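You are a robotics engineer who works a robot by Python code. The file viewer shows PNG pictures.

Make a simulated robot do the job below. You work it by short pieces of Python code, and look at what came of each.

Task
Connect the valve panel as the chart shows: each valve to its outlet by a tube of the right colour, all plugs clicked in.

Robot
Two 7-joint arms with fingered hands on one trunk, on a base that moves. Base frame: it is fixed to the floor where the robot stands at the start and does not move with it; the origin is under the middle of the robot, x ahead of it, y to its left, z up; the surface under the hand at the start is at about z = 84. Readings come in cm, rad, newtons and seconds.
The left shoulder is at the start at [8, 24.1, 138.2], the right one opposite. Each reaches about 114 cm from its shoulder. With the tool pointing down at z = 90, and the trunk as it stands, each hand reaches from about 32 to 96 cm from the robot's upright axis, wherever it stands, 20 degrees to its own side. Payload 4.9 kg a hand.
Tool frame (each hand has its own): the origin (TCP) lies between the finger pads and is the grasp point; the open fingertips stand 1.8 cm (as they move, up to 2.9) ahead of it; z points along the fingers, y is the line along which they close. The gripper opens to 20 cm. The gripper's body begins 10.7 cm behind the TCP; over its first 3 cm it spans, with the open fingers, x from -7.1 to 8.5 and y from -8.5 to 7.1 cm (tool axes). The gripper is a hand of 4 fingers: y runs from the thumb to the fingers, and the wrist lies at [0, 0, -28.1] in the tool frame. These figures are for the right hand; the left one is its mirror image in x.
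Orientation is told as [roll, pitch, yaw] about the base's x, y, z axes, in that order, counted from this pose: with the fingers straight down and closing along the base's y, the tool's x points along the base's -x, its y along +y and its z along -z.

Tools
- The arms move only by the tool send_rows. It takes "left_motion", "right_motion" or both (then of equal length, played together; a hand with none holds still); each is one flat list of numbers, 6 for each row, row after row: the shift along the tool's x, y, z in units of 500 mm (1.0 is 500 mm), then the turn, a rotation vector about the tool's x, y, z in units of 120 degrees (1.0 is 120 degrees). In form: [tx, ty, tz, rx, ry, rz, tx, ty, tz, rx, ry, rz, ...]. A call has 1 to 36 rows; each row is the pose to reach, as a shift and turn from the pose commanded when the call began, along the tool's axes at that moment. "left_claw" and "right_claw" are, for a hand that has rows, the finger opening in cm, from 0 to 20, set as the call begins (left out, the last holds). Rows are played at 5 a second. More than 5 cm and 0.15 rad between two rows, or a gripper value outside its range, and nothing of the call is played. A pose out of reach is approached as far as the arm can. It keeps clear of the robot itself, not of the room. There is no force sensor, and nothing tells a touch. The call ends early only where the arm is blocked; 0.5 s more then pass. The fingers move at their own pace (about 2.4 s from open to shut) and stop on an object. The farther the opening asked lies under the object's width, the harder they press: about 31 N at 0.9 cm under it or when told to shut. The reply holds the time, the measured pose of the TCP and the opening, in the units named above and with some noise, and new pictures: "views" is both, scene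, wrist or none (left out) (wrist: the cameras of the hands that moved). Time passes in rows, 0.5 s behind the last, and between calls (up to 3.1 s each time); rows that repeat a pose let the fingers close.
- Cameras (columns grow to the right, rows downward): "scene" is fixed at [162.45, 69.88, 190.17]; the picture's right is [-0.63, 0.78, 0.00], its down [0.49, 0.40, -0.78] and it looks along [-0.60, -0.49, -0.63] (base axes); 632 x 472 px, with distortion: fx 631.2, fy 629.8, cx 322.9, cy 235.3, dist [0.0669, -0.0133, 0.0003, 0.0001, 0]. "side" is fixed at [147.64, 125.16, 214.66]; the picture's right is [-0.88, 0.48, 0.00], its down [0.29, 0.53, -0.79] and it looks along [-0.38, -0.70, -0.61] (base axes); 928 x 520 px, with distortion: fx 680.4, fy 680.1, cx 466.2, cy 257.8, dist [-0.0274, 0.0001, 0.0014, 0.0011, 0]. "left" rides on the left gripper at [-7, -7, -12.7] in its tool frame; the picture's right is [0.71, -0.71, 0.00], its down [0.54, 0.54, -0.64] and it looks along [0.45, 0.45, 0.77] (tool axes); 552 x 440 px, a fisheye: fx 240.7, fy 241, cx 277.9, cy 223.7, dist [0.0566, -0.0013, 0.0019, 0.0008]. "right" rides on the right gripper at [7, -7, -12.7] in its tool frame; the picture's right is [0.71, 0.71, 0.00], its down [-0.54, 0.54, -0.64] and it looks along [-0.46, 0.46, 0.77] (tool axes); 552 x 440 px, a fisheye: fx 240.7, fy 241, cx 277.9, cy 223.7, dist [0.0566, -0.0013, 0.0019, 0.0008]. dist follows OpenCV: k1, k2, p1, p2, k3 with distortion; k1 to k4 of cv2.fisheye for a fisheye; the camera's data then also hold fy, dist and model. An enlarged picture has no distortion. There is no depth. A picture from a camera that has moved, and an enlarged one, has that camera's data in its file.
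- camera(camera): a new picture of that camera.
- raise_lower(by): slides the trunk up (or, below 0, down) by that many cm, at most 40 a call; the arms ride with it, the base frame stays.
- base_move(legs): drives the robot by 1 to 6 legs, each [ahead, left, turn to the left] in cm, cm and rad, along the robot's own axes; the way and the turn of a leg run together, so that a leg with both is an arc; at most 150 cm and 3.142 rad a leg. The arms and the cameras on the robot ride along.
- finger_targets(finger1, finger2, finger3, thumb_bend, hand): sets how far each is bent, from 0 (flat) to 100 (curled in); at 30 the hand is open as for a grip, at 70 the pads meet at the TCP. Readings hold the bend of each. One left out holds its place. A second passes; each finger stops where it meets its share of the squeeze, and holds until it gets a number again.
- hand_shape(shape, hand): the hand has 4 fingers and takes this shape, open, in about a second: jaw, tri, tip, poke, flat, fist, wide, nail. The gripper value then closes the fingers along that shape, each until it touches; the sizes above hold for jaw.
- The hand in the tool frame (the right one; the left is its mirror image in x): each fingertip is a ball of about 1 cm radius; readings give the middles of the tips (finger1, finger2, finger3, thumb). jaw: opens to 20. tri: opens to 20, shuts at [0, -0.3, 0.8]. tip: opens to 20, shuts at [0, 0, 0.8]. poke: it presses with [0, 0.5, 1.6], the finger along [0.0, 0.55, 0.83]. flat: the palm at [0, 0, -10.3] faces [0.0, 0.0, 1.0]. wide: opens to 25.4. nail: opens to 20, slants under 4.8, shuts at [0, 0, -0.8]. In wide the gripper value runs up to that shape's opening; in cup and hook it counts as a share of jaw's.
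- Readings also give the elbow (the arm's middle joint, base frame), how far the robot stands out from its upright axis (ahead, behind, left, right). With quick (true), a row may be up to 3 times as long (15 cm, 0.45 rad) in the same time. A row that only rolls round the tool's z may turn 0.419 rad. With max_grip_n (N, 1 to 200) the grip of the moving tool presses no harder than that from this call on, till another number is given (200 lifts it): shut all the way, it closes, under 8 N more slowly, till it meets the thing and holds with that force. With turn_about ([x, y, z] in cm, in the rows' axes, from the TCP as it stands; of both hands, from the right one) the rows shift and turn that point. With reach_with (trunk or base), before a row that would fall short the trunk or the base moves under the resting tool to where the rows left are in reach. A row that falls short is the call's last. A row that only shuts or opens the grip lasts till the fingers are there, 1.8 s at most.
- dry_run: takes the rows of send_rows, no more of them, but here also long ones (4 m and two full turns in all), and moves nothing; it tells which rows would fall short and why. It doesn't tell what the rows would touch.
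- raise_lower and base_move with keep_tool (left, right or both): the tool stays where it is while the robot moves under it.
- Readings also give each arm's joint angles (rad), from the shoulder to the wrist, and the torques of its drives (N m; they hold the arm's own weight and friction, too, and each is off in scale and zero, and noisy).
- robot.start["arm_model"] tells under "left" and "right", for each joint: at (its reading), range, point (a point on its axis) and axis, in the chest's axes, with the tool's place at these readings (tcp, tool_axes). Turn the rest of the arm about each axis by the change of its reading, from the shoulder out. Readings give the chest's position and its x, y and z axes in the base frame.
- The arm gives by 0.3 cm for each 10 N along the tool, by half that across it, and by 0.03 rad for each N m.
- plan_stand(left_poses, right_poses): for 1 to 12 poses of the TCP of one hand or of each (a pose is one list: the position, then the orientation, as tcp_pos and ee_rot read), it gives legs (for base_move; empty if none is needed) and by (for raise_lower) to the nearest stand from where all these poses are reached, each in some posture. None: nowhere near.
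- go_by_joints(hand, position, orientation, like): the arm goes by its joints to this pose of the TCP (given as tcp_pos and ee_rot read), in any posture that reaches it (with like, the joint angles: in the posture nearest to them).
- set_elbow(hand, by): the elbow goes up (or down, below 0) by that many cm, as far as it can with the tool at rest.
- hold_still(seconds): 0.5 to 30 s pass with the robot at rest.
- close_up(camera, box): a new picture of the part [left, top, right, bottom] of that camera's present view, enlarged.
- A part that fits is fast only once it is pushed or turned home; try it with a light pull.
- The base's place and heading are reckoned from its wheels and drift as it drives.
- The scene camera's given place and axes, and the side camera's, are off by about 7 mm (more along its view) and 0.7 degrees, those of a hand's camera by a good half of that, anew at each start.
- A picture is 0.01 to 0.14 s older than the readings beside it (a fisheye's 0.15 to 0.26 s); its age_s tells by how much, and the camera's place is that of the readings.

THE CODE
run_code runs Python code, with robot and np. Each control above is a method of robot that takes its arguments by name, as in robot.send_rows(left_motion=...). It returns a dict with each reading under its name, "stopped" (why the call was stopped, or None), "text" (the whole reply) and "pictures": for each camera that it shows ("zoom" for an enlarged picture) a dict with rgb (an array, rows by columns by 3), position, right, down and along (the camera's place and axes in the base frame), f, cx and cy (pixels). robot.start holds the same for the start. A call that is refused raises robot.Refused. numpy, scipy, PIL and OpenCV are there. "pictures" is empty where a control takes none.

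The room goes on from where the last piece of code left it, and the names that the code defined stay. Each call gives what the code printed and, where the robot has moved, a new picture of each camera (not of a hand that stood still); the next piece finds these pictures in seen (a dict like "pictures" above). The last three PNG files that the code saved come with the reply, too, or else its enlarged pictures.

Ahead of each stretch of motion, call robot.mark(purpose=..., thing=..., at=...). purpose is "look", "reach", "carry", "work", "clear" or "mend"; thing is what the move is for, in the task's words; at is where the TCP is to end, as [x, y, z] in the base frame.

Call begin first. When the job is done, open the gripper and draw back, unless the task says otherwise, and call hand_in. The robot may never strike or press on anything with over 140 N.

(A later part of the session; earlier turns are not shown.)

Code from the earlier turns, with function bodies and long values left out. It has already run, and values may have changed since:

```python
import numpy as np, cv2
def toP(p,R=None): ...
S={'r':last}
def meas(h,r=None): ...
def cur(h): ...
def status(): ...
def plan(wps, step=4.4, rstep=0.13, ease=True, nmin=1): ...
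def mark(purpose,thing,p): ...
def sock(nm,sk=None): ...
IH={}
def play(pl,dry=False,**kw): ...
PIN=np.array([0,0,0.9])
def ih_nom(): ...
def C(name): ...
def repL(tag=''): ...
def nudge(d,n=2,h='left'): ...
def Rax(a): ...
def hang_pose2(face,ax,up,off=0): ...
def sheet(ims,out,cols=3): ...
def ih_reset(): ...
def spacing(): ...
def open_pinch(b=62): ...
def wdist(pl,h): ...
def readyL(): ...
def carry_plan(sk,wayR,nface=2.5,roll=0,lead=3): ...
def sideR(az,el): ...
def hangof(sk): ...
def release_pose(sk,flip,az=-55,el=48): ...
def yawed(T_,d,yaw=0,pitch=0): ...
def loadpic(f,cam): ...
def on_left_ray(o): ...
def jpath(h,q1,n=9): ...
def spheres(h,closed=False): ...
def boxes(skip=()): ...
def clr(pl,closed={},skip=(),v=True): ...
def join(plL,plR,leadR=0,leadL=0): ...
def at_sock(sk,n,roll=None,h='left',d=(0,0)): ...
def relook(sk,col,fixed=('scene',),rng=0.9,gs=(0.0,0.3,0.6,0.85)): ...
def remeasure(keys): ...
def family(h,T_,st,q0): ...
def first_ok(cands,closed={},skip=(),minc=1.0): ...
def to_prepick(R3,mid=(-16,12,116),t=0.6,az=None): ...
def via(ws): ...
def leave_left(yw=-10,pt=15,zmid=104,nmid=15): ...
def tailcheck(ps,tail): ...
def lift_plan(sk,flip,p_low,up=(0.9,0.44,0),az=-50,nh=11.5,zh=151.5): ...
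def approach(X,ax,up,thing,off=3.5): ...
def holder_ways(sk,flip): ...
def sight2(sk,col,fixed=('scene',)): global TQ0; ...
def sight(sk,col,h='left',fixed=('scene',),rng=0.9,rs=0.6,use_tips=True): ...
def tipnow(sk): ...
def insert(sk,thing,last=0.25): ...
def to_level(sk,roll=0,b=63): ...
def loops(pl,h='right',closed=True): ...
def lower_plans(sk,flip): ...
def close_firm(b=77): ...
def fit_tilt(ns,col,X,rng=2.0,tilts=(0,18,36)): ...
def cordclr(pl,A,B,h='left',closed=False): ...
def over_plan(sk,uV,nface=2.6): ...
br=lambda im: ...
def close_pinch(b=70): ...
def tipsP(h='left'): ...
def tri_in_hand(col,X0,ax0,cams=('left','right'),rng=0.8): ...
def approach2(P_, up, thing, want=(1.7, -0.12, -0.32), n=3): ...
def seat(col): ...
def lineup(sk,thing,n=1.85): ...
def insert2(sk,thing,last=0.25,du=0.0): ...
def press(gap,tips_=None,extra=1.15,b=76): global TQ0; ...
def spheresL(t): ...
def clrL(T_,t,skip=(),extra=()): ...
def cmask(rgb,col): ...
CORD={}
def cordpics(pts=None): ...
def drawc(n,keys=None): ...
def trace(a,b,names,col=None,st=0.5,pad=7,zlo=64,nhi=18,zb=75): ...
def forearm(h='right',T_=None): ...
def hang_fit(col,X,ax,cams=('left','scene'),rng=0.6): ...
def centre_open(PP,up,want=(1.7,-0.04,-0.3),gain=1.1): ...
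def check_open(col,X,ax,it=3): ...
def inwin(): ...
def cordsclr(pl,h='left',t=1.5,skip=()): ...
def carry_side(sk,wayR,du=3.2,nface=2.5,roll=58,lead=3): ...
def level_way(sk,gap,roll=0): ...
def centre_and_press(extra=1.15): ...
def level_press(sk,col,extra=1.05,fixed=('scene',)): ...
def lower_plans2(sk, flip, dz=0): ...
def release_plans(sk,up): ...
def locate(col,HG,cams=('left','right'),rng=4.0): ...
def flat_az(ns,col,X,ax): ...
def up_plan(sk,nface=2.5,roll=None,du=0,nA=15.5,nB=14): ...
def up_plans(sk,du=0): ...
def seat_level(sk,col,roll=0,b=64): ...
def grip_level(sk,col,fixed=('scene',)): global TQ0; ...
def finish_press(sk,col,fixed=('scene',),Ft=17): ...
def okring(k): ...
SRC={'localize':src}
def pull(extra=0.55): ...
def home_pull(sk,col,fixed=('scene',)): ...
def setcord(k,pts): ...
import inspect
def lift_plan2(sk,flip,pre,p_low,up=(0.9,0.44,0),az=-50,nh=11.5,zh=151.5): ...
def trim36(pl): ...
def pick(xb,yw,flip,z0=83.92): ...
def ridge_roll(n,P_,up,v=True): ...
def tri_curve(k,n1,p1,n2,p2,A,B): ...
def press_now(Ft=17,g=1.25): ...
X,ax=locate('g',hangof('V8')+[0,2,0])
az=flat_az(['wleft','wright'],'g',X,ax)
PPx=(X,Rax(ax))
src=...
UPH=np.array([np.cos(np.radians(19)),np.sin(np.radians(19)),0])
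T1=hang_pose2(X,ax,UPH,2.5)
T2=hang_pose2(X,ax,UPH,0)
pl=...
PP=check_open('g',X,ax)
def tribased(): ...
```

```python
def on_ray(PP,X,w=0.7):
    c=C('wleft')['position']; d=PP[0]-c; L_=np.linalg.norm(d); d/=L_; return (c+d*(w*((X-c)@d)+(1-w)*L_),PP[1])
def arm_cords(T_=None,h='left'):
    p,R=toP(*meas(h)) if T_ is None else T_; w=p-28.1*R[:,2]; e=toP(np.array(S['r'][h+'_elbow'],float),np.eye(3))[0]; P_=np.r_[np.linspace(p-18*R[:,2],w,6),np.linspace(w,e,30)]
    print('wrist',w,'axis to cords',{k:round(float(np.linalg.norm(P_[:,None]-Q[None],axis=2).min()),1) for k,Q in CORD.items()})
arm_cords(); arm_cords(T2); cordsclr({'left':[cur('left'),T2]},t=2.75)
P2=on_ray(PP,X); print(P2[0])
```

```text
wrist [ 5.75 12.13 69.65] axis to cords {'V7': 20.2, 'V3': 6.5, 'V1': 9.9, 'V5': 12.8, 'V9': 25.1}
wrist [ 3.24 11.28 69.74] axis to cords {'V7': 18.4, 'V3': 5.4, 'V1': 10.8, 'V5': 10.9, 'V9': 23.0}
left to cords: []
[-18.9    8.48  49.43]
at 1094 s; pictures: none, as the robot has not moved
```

```python
approach2(P2,UPH,'green tube',want=(1.68,0.0,-0.27))
```

```text
rows 3 every row is in reach
left table 8.2 (row 2, at [  0.   0. -28.]); panel 13.0 (row 2, at [  0.   0. -28.]); H5 15.0 (row 2, at [  0.   0. -28.])
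candidate 0
t 1096.1 base [-25.55  70.84] -90.3 chest z 137.3
left tcp [-17.88   8.25  51.76] err [ 0.22 -0.02 -0.14] [ 0.24  0.04 -0.11] elbow [  9.71  33.92 104.57] q [ 0.47  0.81 -2.27  0.63 -0.03  0.66  1.08] bend [63.0, 100.0, 63.0, 93.0]
right tcp [-45.31  15.89  65.96] err [-0.13 -0.11 -0.09] [-0.04 -0.27  0.21] elbow [-47.25  59.65  92.83] q [ 1.55 -0.09 -1.01  1.44  0.92 -1.6  -0.24] bend [0.0, 67.0, 0.0, 57.0]
at 1096 s; pictures: scene, left, side
```

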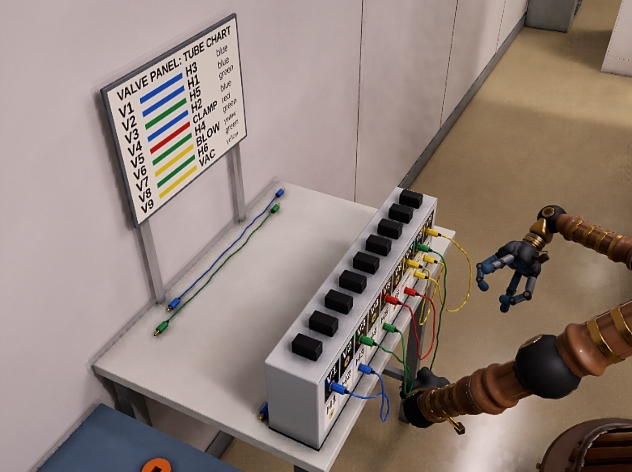

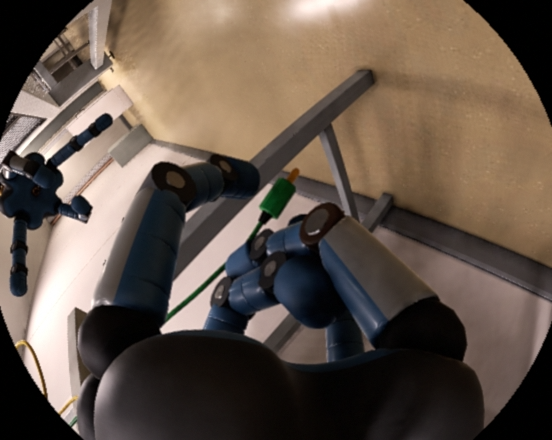

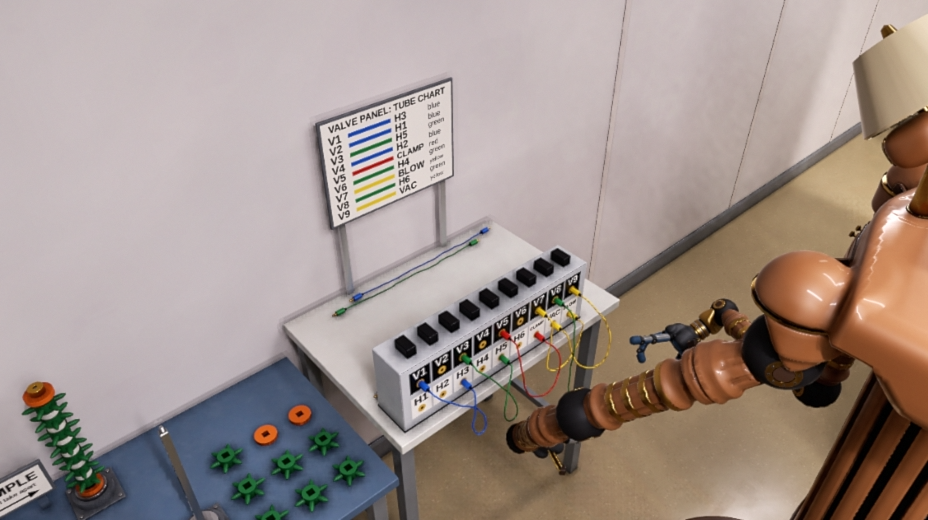

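```python
PP=check_open('g',P2[0],PP[1][:,0]); print(inwin()); tribased(); ridge_roll('wleft',PP,UPH)
```

```text
left face from pinch (ax,left,up) [ 1.88 -0.08 -0.42] axis left/up deg [-0.6 -1. ]
[-18.98   8.32  49.3 ] flats off by -7 [(159, 0.85), (181, 0.0), (181, 0.01)]
True
tri-based [ 1.78  0.22 -0.23]
ridges [-0.8, -0.58, -0.3, -0.19, 0.0, 0.08, 0.65, 0.81] sides [-0.8   0.81]
flats off by [(-2, np.float64(0.218)), (-1, np.float64(0.216)), (-3, np.float64(0.213)), (0, np.float64(0.208))] flat az 21
at 1096 s; pictures: a.png
```

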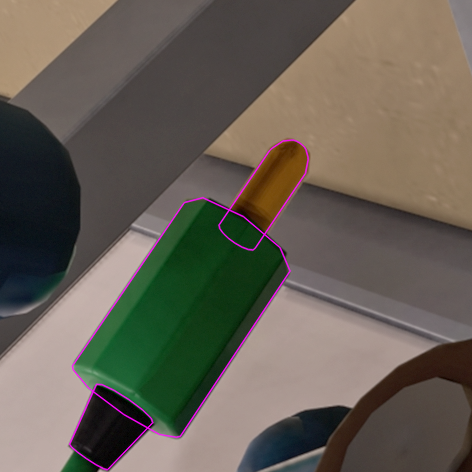

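```python
print(close_pinch(72))
```

```text
bend [66.0, 100.0, 68.0, 93.0] spacing 3.06 [-1.64  0.06  1.13  1.41 -0.11  0.95]
True
at 1097 s; pictures: scene, side
```

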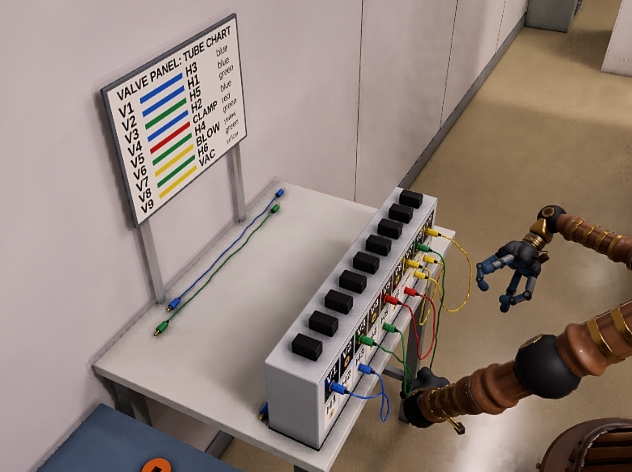

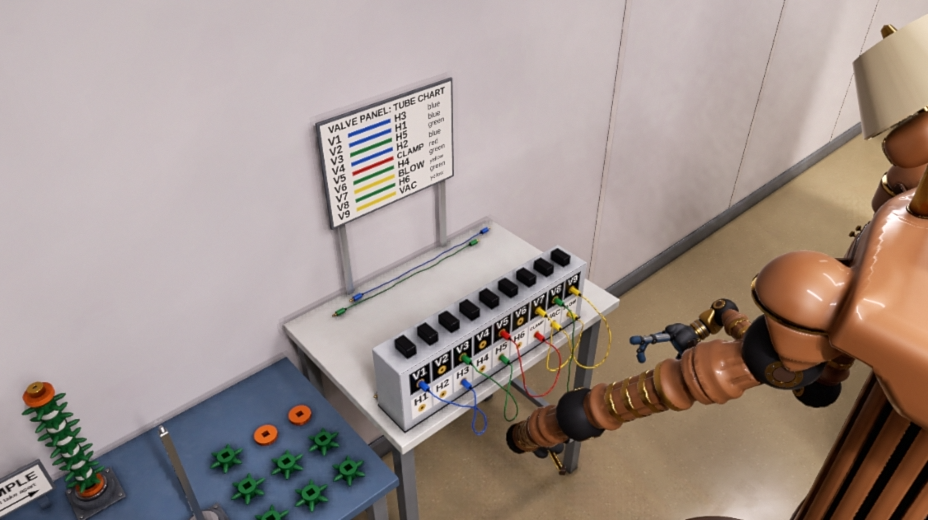

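```python
seat('g'); ih_reset(); ROLL=0; AXS=np.array([0,-1.,0])
pl=first_ok(up_plans('H6'),{'left':True})
if pl:
    print(len(pl['left']),wdist(pl,'right'),wdist(pl,'left')); cordsclr(pl); cordsclr(pl,'right')
    for T_ in pl['left'][-3:]: print(clrL(T_,1.5))
    for T_ in pl['left'][:10:2]: arm_cords(T_)
    print([round(float(np.linalg.norm(b[0]-sock('V8')-[0,4,0])),1) for b in pl['left']])
```

```text
left face from pinch (ax,left,up) [ 2.03 -0.01 -0.58] axis left/up deg [-1.4 -0.3]
edges 136
by tips left face from pinch (ax,left,up) [ 1.88  0.18 -0.13] axis left/up deg [-1.4 -0.3]
rel to tips [ 1.77  0.07 -0.03] roll 32.0 spacing 3.06
rows 24 every row is in reach
left H7 1.9 (row 23, at [ 3.5  0.  -1.2]); H5 1.9 (row 23, at [-3.5  0.  -1.2]); panel 3.3 (row 23, at [ 0.  -4.5 -5. ])
right table 10.0 (row 0, at [14.6  0.  -1. ]); legR 12.8 (row 0, at [14.6  0.  -1. ]); V9 13.3 (row 11, at [ 0.   2.3 -0.8])
hands 16.4 (row 22)
candidate 0
24 [69. 66. 63. 60. 57. 55. 52. 50. 48. 47. 46. 45. 45. 45. 45. 45. 45. 45. 45. 45. 45. 45. 45. 45.] [85. 85. 82. 79. 75. 72. 69. 66. 64. 61. 59. 57. 55. 53. 51. 49. 48. 46. 45. 43. 43. 44. 47. 48.]
left to cords: ['V7 [(23, 1.8)] at [ 4.2  0.  -2.9]', 'V3 [] at [-3.5  0.  -1.2]', 'V5 [(22, 1.3), (23, 0.7)] at [-4.8  0.  -4.5]']
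right to cords: []
H5 6.1 [-1.5, 0.0, 0.9] | H7 6.2 [3.5, 0.0, -1.2] | V5 6.7 [0.0, -4.5, -5.0]
H5 3.0 [-3.5, 0.0, -1.2] | H7 3.0 [3.5, 0.0, -1.2] | panel 4.6 [0.0, -4.5, -5.0]
H5 2.3 [-3.5, 0.0, -1.2] | H7 2.3 [3.5, 0.0, -1.2] | panel 3.3 [0.0, -4.5, -5.0]
wrist [ 3.01 11.63 70.13] axis to cords {'V7': 18.1, 'V3': 5.4, 'V1': 11.1, 'V5': 10.7, 'V9': 22.7}
wrist [ 3.64 13.49 71.32] axis to cords {'V7': 18.0, 'V3': 6.3, 'V1': 11.5, 'V5': 11.5, 'V9': 22.5}
wrist [ 6.18 20.63 75.67] axis to cords {'V7': 19.4, 'V3': 10.9, 'V1': 14.9, 'V5': 12.7, 'V9': 23.5}
wrist [ 8.53 25.98 80.22] axis to cords {'V7': 22.2, 'V3': 13.7, 'V1': 18.5, 'V5': 15.1, 'V9': 25.9}
wrist [ 9.65 26.96 85.97] axis to cords {'V7': 23.1, 'V3': 15.1, 'V1': 18.7, 'V5': 15.3, 'V9': 26.6}
[45.9, 45.9, 44.5, 41.7, 39.1, 36.6, 34.2, 31.9, 30.1, 28.7, 27.5, 26.5, 25.6, 24.9, 24.2, 23.5, 22.8, 22.1, 21.3, 20.4, 19.1, 16.8, 15.1, 14.9]
at 1097 s; pictures: scene, side, a.png
```

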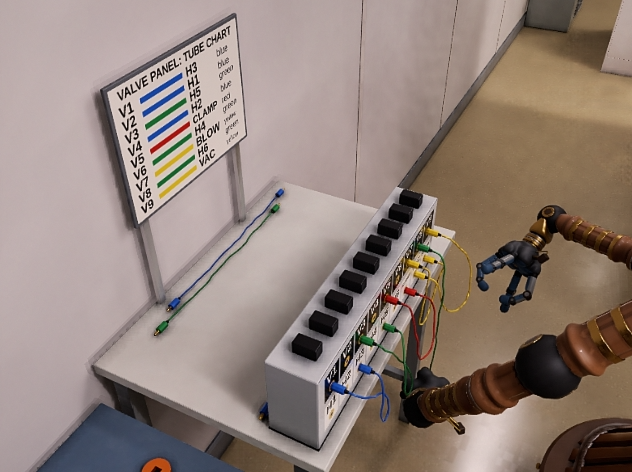

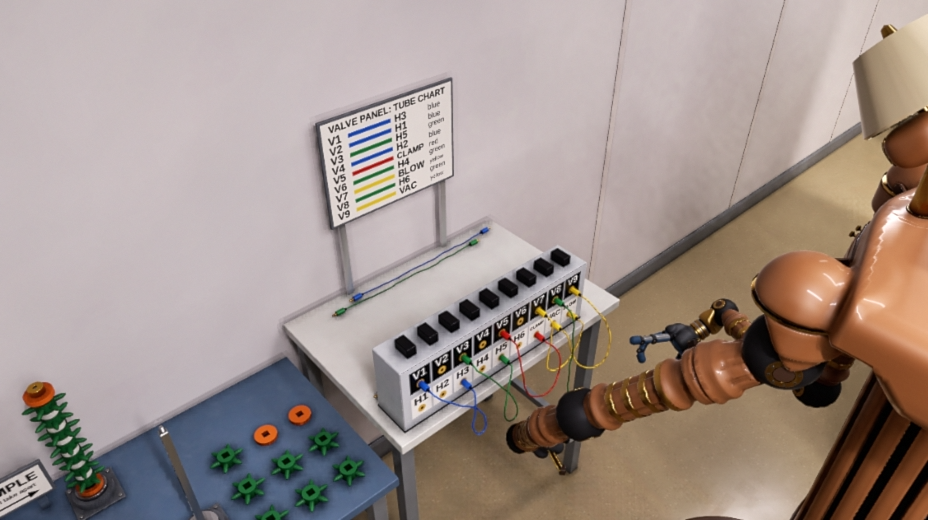

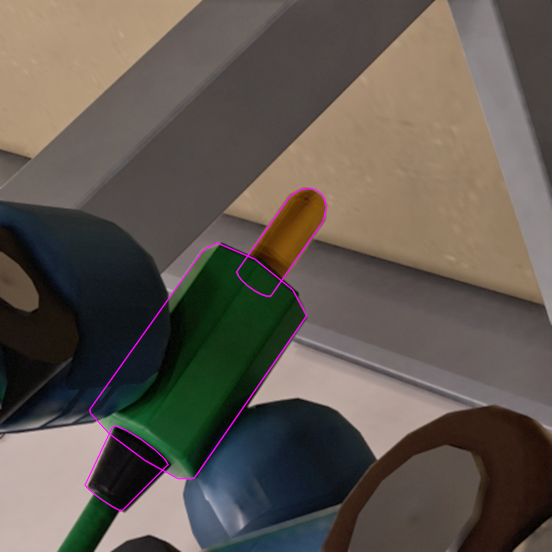

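```python
mark('carry','green tube',pl['left'][-1][0]); print(close_pinch(73)); play(pl,right_claw=2.8); status(); print(spacing())
```

```text
bend [66.0, 100.0, 68.0, 93.0] spacing 2.91 [-1.64  0.06  1.13  1.26 -0.06  0.91]
True
t 1104.2 base [-25.55  70.84] -90.3 chest z 137.25
left tcp [-6.31  5.17 89.69] err [ 0.08  0.1  -0.25] [ 0.15  0.11 -0.03] elbow [ 25.08  26.09 138.75] q [ 0.69  1.67 -2.34  2.17  0.36 -1.07 -1.09] bend [66.0, 100.0, 68.0, 93.0]
right tcp [-33.3   17.05  98.02] err [ 0.09  0.05 -0.04] [ 0.27  0.02 -0.01] elbow [-43.5   61.32  92.9 ] q [ 1.23 -0.17 -0.95  2.24  0.98 -1.81  0.51] bend [0.0, 70.0, 0.0, 59.0]
2.910807448114698
at 1104 s; pictures: scene, right, left, side
```

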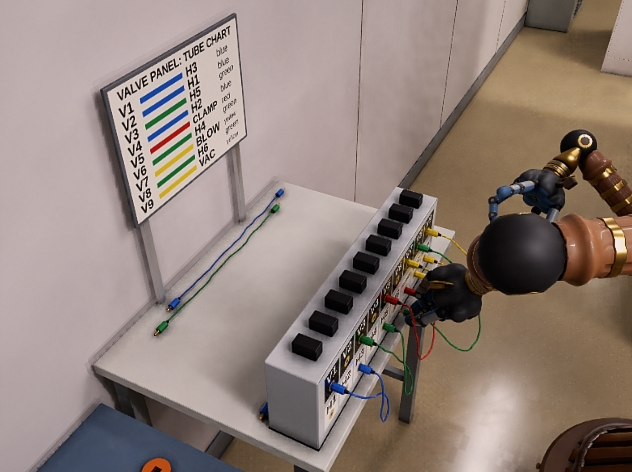

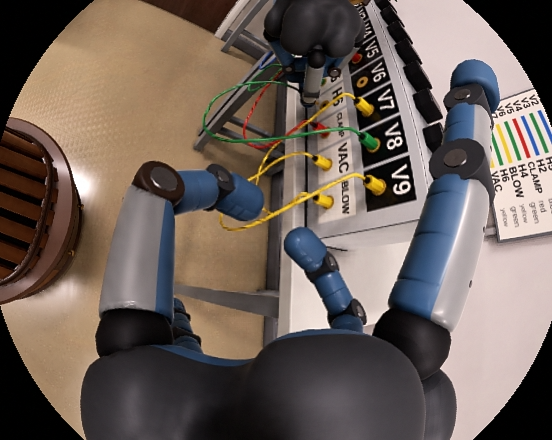

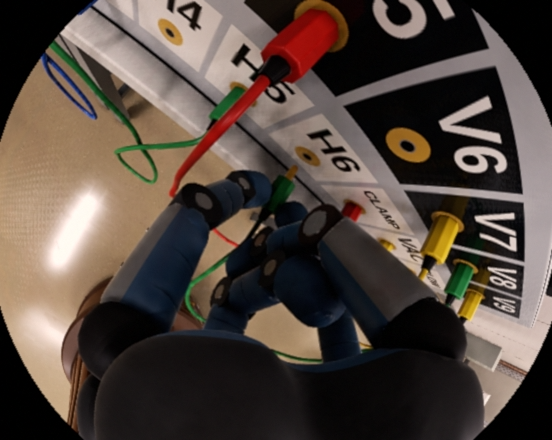

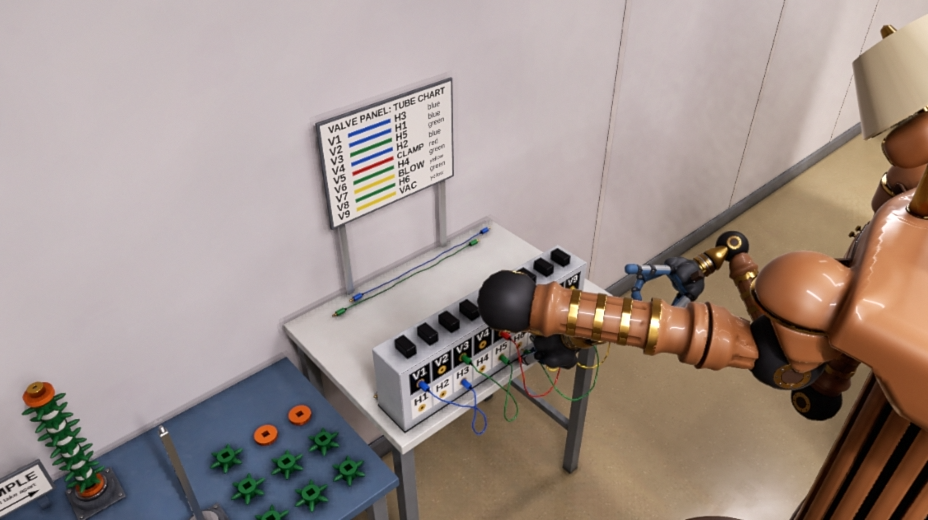

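```python
sight2('H6','g',('scene',))
```

```text
left [('H6', 60), ('V5', 44), ('V6', 60), ('H4', 57), ('H5', 34), ('H6', 43)] shift [-0.22  0.01  0.22] rot [ 0.25  0.1  -0.49] res 1.1
scene [('V5', 42), ('H5', 38)] shift [-0.   -0.01  0.01] rot [ 0. -0. -0.] res 0.1
left face from pinch (ax,left,up) [ 2.01  0.19 -0.5 ] axis left/up deg [ 0.2 -0.8]
edges [np.int64(125), np.int64(63)]
tip - socket (u,n,z) [ 0.09  0.97 -0.49] face [ 0.07  2.42 -0.46] axis err deg (u,z) [ 0.7 -1. ]
tips [-1.64  0.06  1.13  1.26 -0.06  0.91] left by tips 0.19
off [-0.22 -0.18  0.12]
at 1104 s; pictures: a.png
```

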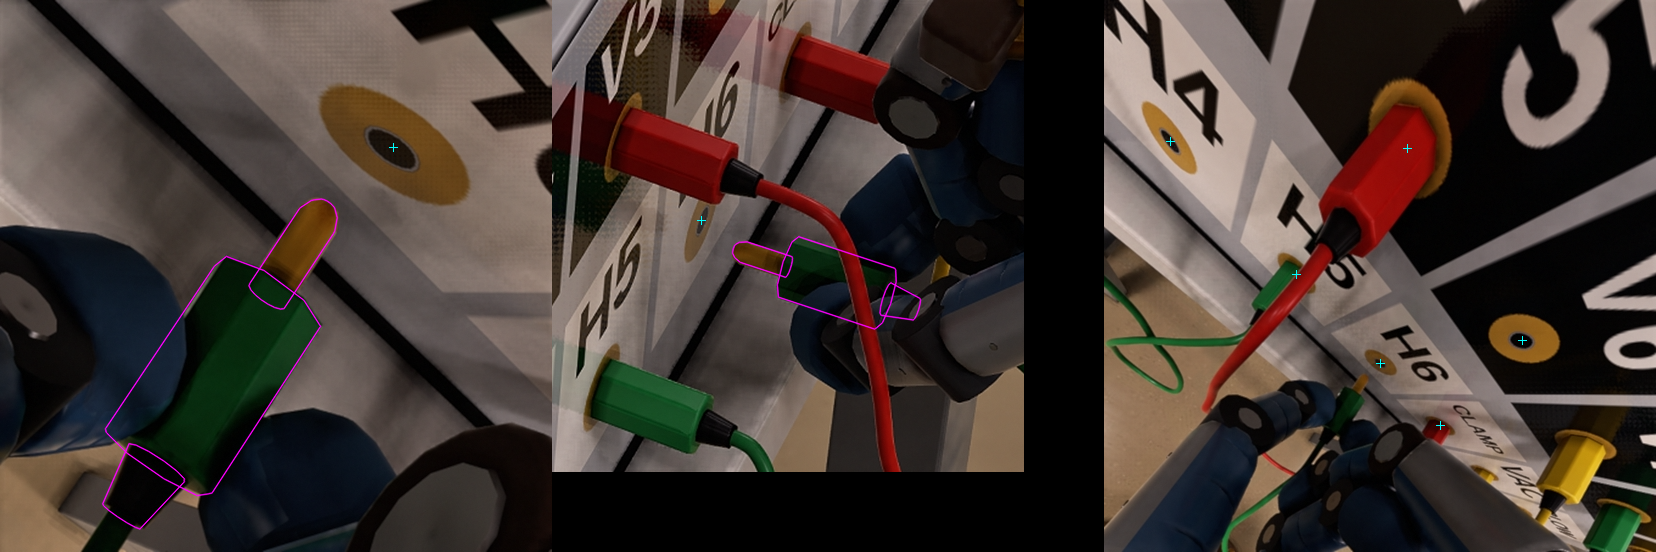

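```python
lineup('H6','green tube',n=1.9)
```

```text
tip now [0.05 0.39 0.02]
at 1106 s; pictures: scene, left, side
```

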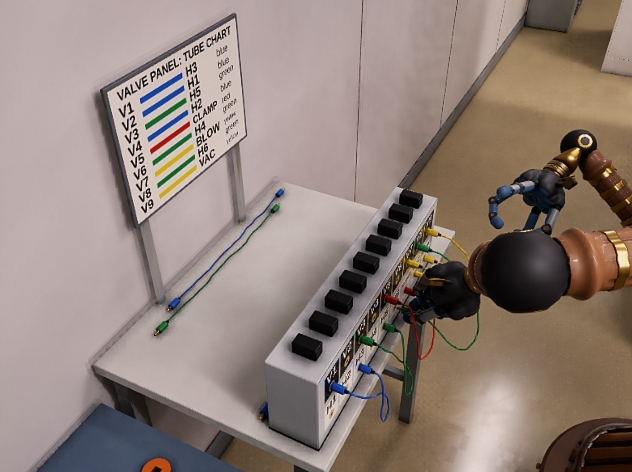

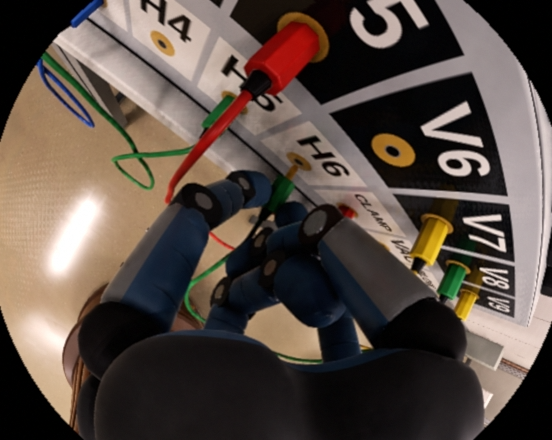

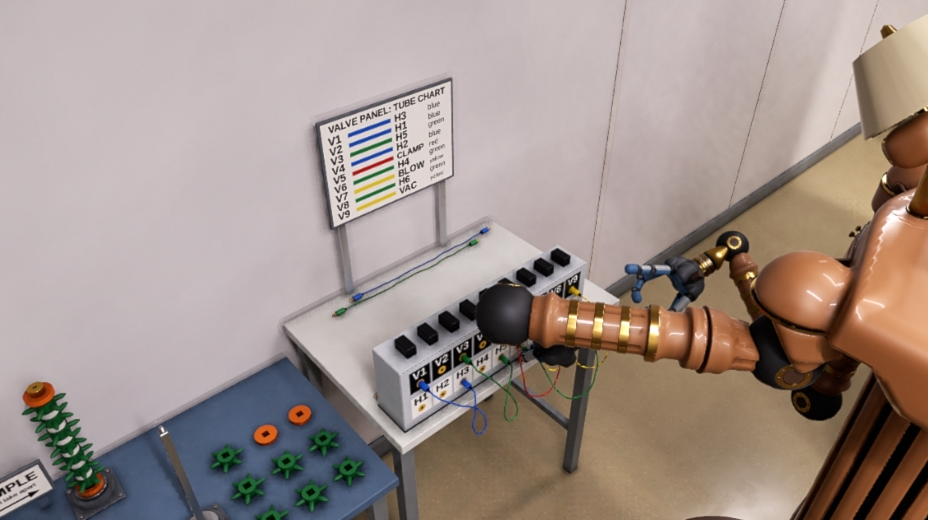

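```python
sight2('H6','g',('scene',))
```

```text
left [('H6', 56), ('V5', 44), ('V6', 60), ('H4', 59), ('H5', 28)] shift [-0.23 -0.09  0.27] rot [ 0.23  0.07 -0.46] res 1.0
scene [('V5', 44), ('H5', 40)] shift [-0.   -0.01  0.01] rot [ 0. -0. -0.] res 0.1
left face from pinch (ax,left,up) [ 1.99  0.25 -0.39] axis left/up deg [ 0.1 -0.4]
edges [np.int64(115), np.int64(30)]
tip - socket (u,n,z) [0.11 0.48 0.27] face [0.11 1.93 0.26] axis err deg (u,z) [0.2 0.3]
tips [-1.64  0.06  1.13  1.26 -0.06  0.91] left by tips 0.19
off [-0.23 -0.11  0.24]
at 1106 s; pictures: a.png
```

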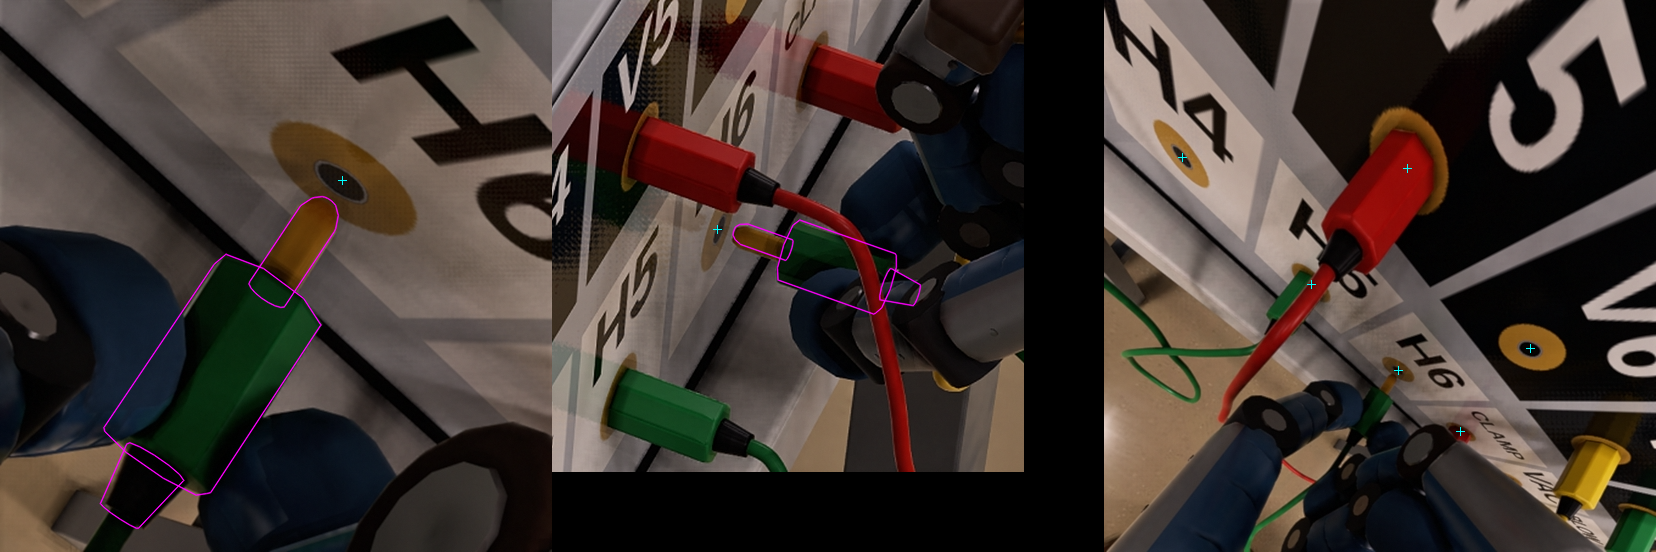

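```python
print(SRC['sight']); 
n0=ih_nom(); IH['left']['p']=PIN+n0['R']@np.array([2.01,0.19,-0.5])
sight2('H6','g',('scene','right'))
```

```text
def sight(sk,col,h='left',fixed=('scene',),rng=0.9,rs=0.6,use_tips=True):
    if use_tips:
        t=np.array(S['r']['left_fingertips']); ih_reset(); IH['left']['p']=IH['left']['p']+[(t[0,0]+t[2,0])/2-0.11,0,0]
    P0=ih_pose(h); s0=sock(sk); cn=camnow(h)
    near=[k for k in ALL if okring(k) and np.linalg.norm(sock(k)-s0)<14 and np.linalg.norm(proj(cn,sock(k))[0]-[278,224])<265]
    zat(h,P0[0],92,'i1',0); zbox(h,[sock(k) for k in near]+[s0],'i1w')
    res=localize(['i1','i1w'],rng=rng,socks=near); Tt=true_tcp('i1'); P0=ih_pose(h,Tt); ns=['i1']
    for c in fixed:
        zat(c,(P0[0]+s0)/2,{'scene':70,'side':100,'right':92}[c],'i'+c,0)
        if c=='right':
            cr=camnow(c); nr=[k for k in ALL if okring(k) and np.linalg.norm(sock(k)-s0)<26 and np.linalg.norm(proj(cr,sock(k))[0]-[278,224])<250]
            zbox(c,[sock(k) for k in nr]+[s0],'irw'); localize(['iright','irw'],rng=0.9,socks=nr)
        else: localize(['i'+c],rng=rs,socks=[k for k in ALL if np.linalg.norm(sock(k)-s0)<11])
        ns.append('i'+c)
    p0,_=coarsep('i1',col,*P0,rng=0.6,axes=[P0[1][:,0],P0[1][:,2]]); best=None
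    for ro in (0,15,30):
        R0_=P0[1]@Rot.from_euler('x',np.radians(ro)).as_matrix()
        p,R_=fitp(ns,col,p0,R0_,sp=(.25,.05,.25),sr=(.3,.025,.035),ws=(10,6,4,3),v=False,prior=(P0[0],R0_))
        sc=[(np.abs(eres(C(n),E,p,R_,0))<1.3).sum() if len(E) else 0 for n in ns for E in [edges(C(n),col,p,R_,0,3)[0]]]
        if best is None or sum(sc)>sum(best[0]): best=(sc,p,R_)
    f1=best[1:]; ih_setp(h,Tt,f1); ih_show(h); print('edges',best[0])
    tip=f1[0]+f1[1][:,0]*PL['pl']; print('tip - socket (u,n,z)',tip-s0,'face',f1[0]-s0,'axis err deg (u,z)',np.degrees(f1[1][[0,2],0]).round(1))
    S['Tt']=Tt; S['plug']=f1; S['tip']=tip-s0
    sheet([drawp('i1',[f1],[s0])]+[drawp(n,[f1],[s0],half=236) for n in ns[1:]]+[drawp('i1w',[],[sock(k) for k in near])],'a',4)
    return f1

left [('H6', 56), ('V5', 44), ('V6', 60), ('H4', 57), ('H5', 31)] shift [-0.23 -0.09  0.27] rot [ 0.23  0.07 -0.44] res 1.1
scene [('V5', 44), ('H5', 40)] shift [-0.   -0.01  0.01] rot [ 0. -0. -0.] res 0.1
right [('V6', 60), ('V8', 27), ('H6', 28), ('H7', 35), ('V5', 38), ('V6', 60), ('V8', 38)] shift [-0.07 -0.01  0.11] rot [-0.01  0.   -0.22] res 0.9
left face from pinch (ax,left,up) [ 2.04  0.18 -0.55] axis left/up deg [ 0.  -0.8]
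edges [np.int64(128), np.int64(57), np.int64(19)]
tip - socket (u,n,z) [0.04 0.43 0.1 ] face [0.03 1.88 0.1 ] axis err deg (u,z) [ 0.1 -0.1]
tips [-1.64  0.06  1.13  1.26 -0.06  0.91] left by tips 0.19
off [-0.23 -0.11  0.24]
at 1106 s; pictures: a.png
```

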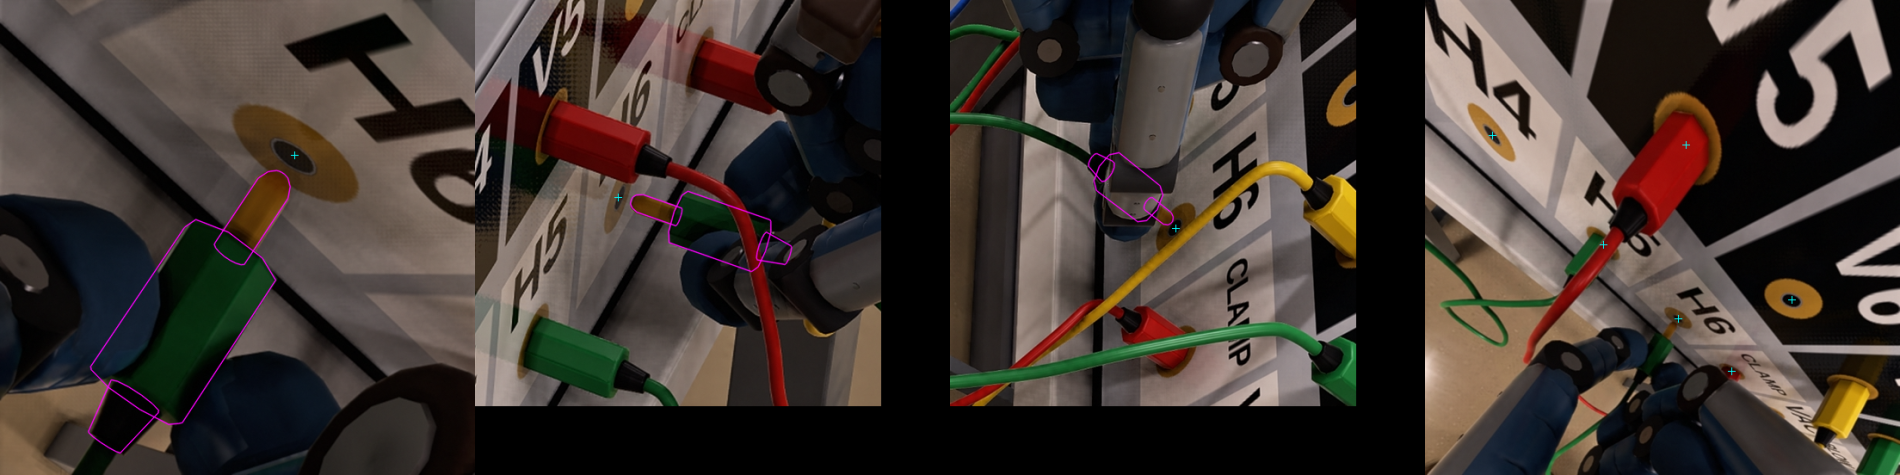

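```python
print(insert2('H6','green tube',last=0.2))
```

```text
start err [0.25 0.09 0.03] F on plug [1. 0. 1.] tips [-1.54  0.08  1.03  1.19 -0.08  0.85]
tip [ 0.13 -0.33  0.31] fingers moved [ 0.1   0.02 -0.1  -0.07 -0.02 -0.06]
in err [0.16 0.22 0.08] F on plug [-0. -5.  0.] tips [-1.42  0.31  1.11  1.09  0.27  0.9 ]
tip [ 0.05 -1.06  0.55]
True
at 1108 s; pictures: scene, left, side
```

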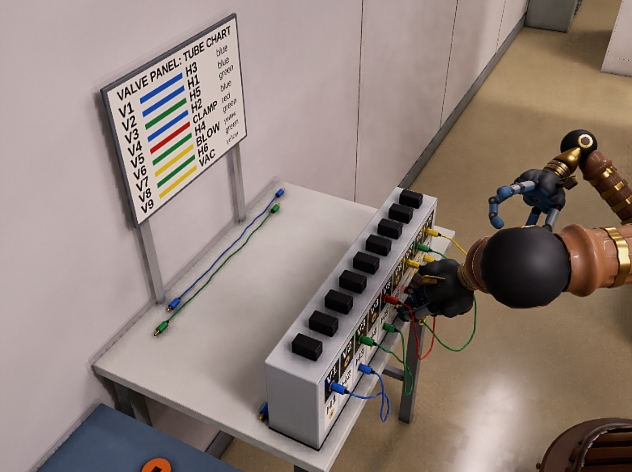

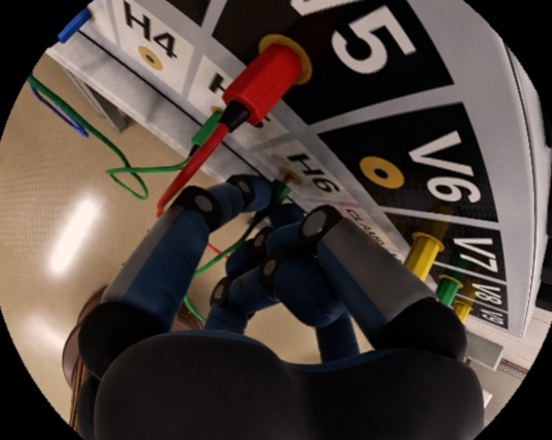

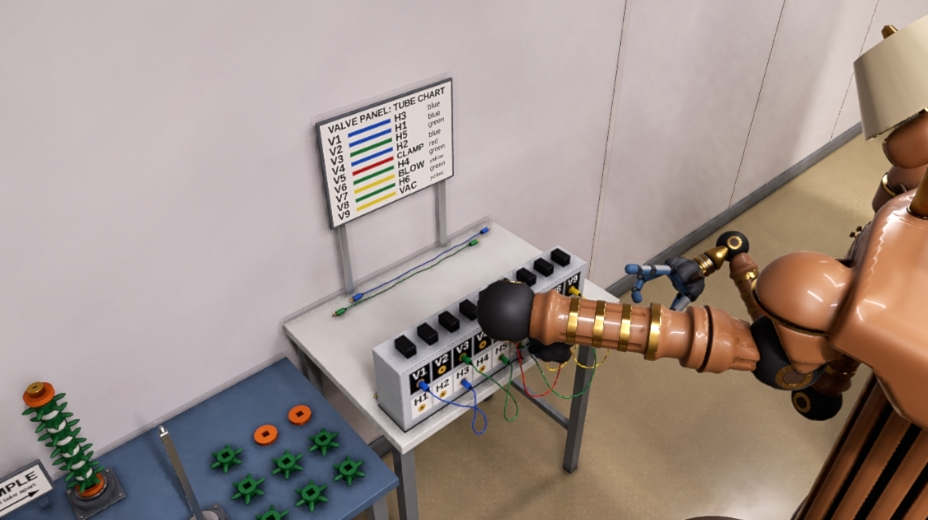

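```python
ims=relook('H6','g',gs=(0.6,0.85,1.1)); sheet([br(i) for i in ims],'b',2)
pl=plan({'left':level_way('H6',min(S['gap'],0.7),0)},rstep=0.14)
for T_ in [cur('left')]+pl['left'][1::3]: print(clrL(T_,2.45))
cordsclr(pl,t=2.45); print(wdist(pl,'left'))
```

```text
gap 0.86 axis(u,z) [-3.1  2.6] 148 grip point [ 0.16  2.65 -0.14] tips [ 1.39  2.76  0.41 -1.12  2.86  0.59]
panel 1.2 [-2.4, 0.0, 0.9] | H5 1.3 [-4.4, 0.0, -1.2] | H7 1.3 [4.4, 0.0, -1.2]
H5 0.8 [-4.4, 0.0, -1.2] | H7 1.0 [4.4, 0.0, -1.2] | panel 1.5 [-2.4, 0.0, 0.9]
H5 0.3 [-4.4, 0.0, -1.2] | H7 0.8 [4.4, 0.0, -1.2] | panel 1.8 [-2.4, 0.0, 0.9]
H5 0.4 [-4.4, 0.0, -1.2] | H7 0.9 [4.4, 0.0, -1.2] | panel 1.8 [-2.4, 0.0, 0.9]
left to cords: ['V7 [(0, 0.0), (1, 0.6), (2, 0.8), (3, 1.0)] at [ 5.75  0.   -4.5 ]', 'V3 [(1, 1.7), (2, 1.3), (3, 1.2), (4, 1.1), (5, 1.1), (6, 1.1), (7, 1.1)] at [-4.45  0.   -1.2 ]', 'V5 [(0, -1.1), (1, -1.1), (2, -0.8), (3, -0.6), (4, -0.4), (5, -0.4), (6, -0.4), (7, -0.4)] at [-5.75  0.   -4.5 ]']
[49. 48. 49. 50. 51. 53. 56. 57.]
at 1108 s; pictures: b.png
```

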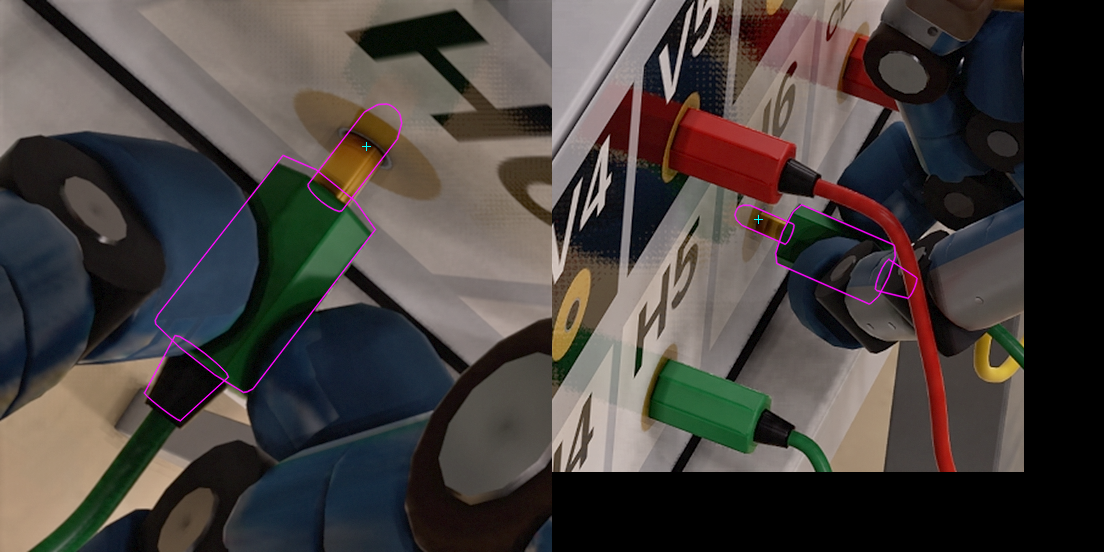

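```python
mark('mend','green tube',cur('left')[0]); open_pinch(65); nudge([0.0,0.0,-0.5],1); repL()
```

```text
bend [65.0, 100.0, 65.0, 92.0] spacing 4.33
 err [0.14 0.06 0.01] F on plug [0. 1. 2.] tips [-2.19  0.    0.82  2.19  0.05  0.77]
at 1110 s; pictures: scene, left, side
```

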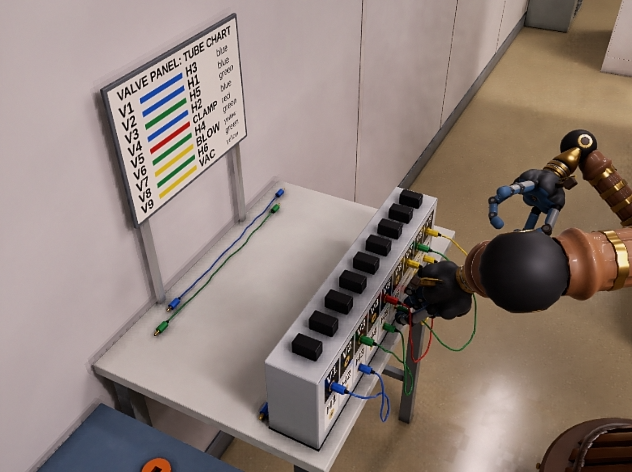

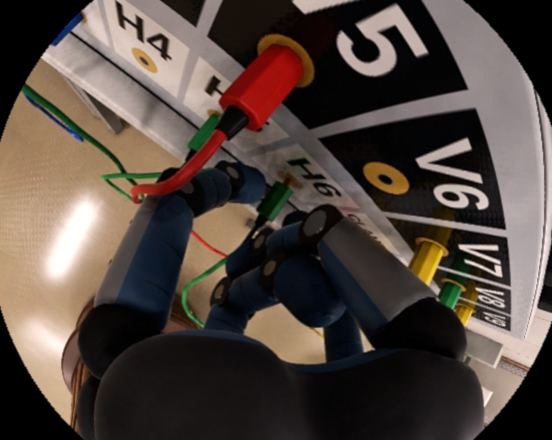

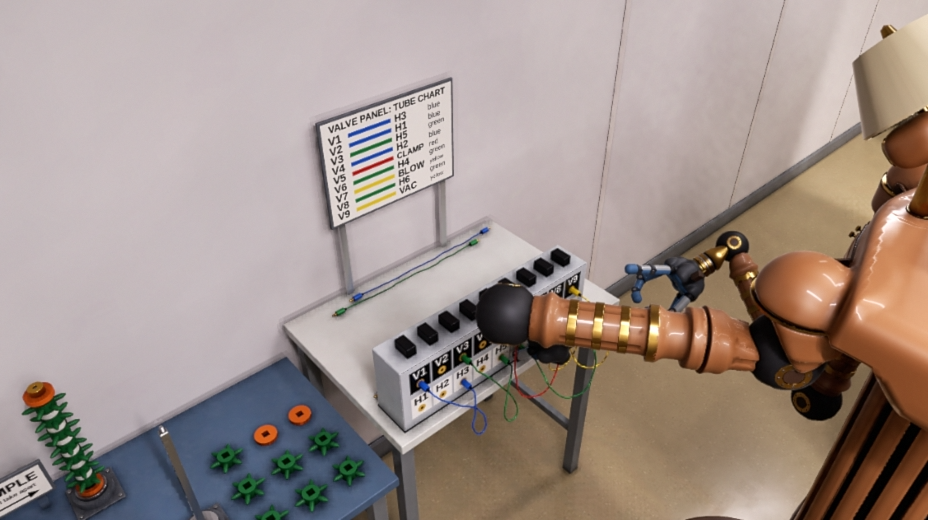

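```python
ims=relook('H6','g',gs=(0.7,0.85,1.0)); sheet([br(i) for i in ims],'b',2)
```

```text
gap 0.66 axis(u,z) [1.  7.2] 208 grip point [ 0.01  2.45 -0.26] tips [ 2.17  2.29  0.42 -2.21  2.4   0.43]
at 1110 s; pictures: b.png
```

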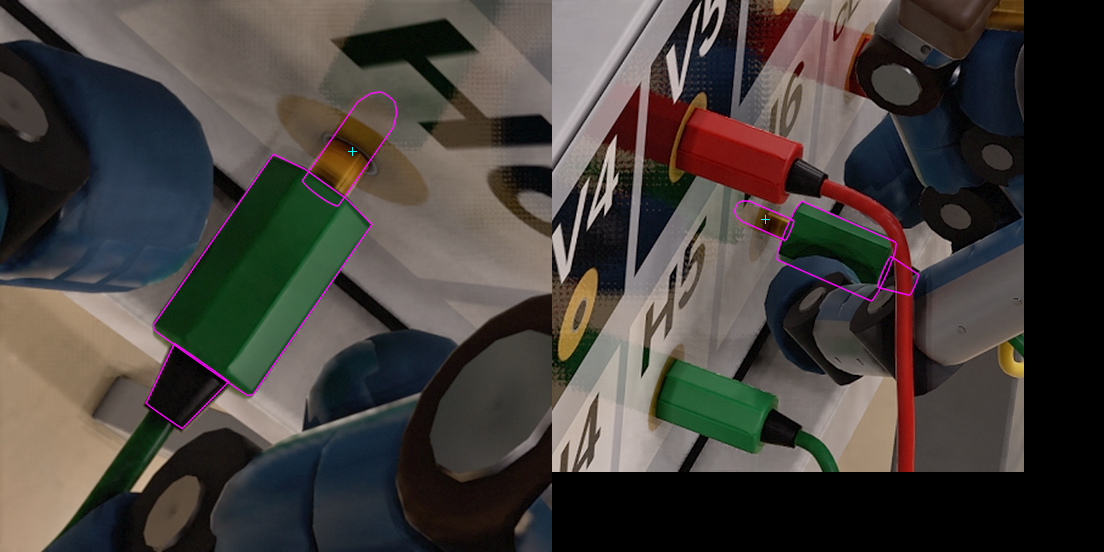

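```python
pl=plan({'left':level_way('H6',0.66,0)},rstep=0.14)
for T_ in pl['left'][::3]+pl['left'][-1:]: print(clrL(T_,2.2))
pl=first_ok([pl],{'left':True},minc=-0.8)
if pl: mark('work','green tube',pl['left'][-1][0]); play(pl); status()
```

```text
H5 1.0 [-4.2, 0.0, -1.2] | H7 1.1 [4.2, 0.0, -1.2] | panel 1.3 [-2.2, 0.0, 0.9]
H5 0.6 [-4.2, 0.0, -1.2] | H7 1.1 [4.2, 0.0, -1.2] | panel 1.7 [-2.2, 0.0, 0.9]
H5 0.6 [-4.2, 0.0, -1.2] | H7 1.1 [4.2, 0.0, -1.2] | panel 1.8 [-2.2, 0.0, 0.9]
H5 0.6 [-4.2, 0.0, -1.2] | H7 1.1 [4.2, 0.0, -1.2] | panel 1.8 [-2.2, 0.0, 0.9]
rows 8 every row is in reach
left H5 0.8 (row 2, at [-3.5  0.  -1.2]); H7 1.0 (row 0, at [ 3.5  0.  -1.2]); panel 1.3 (row 0, at [-1.5  0.   0.9])
candidate 0
t 1112.0 base [-25.55  70.84] -90.3 chest z 137.29
left tcp [-6.06  3.95 88.53] err [ 0.1   0.13 -0.13] [ 0.19 -0.31 -0.02] elbow [ 27.5   36.59 114.54] q [ 0.9   1.11 -2.49  1.92 -0.87 -1.49 -1.03] bend [65.0, 100.0, 65.0, 92.0]
right tcp [-33.29  17.06  98.02] err [ 0.11  0.06 -0.04] [ 0.26  0.15 -0.23] elbow [-43.64  61.53  92.7 ] q [ 1.23 -0.16 -0.95  2.24  0.98 -1.81  0.52] bend [0.0, 70.0, 0.0, 59.0]
at 1112 s; pictures: scene, left, side
```

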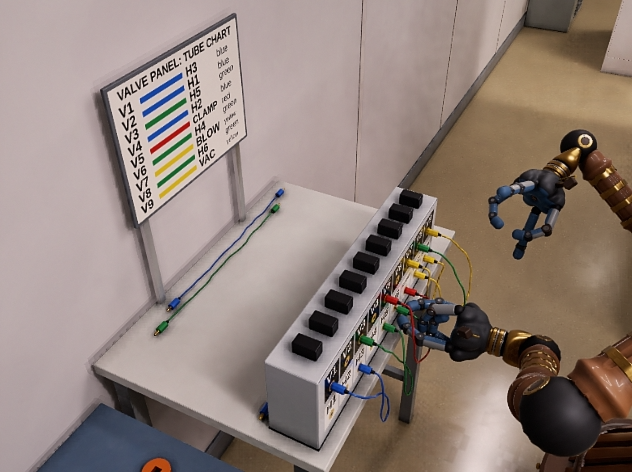

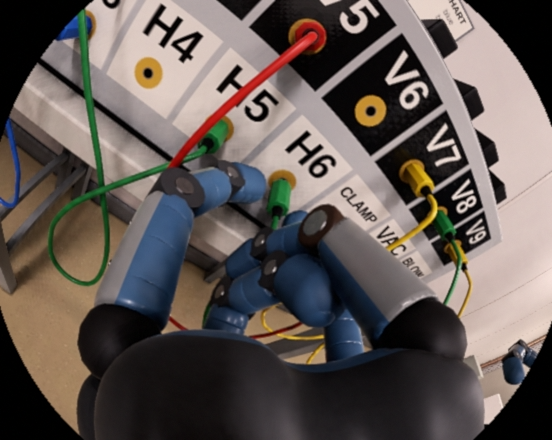

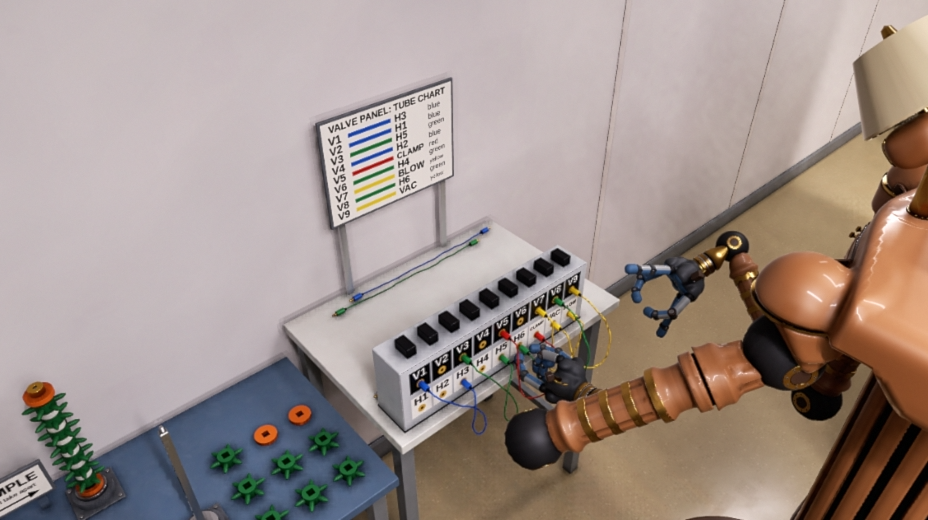

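```python
ims=relook('H6','g',gs=(0.55,0.7),fixed=('scene','side')); sheet(ims,'b',3)
```

```text
gap 0.71 axis(u,z) [-1.2  4.4] 224 grip point [ 0.03  2.51 -0.23] tips [ 2.44  3.03 -0.34 -1.94  3.12 -0.41]
at 1119 s; pictures: b.png
```

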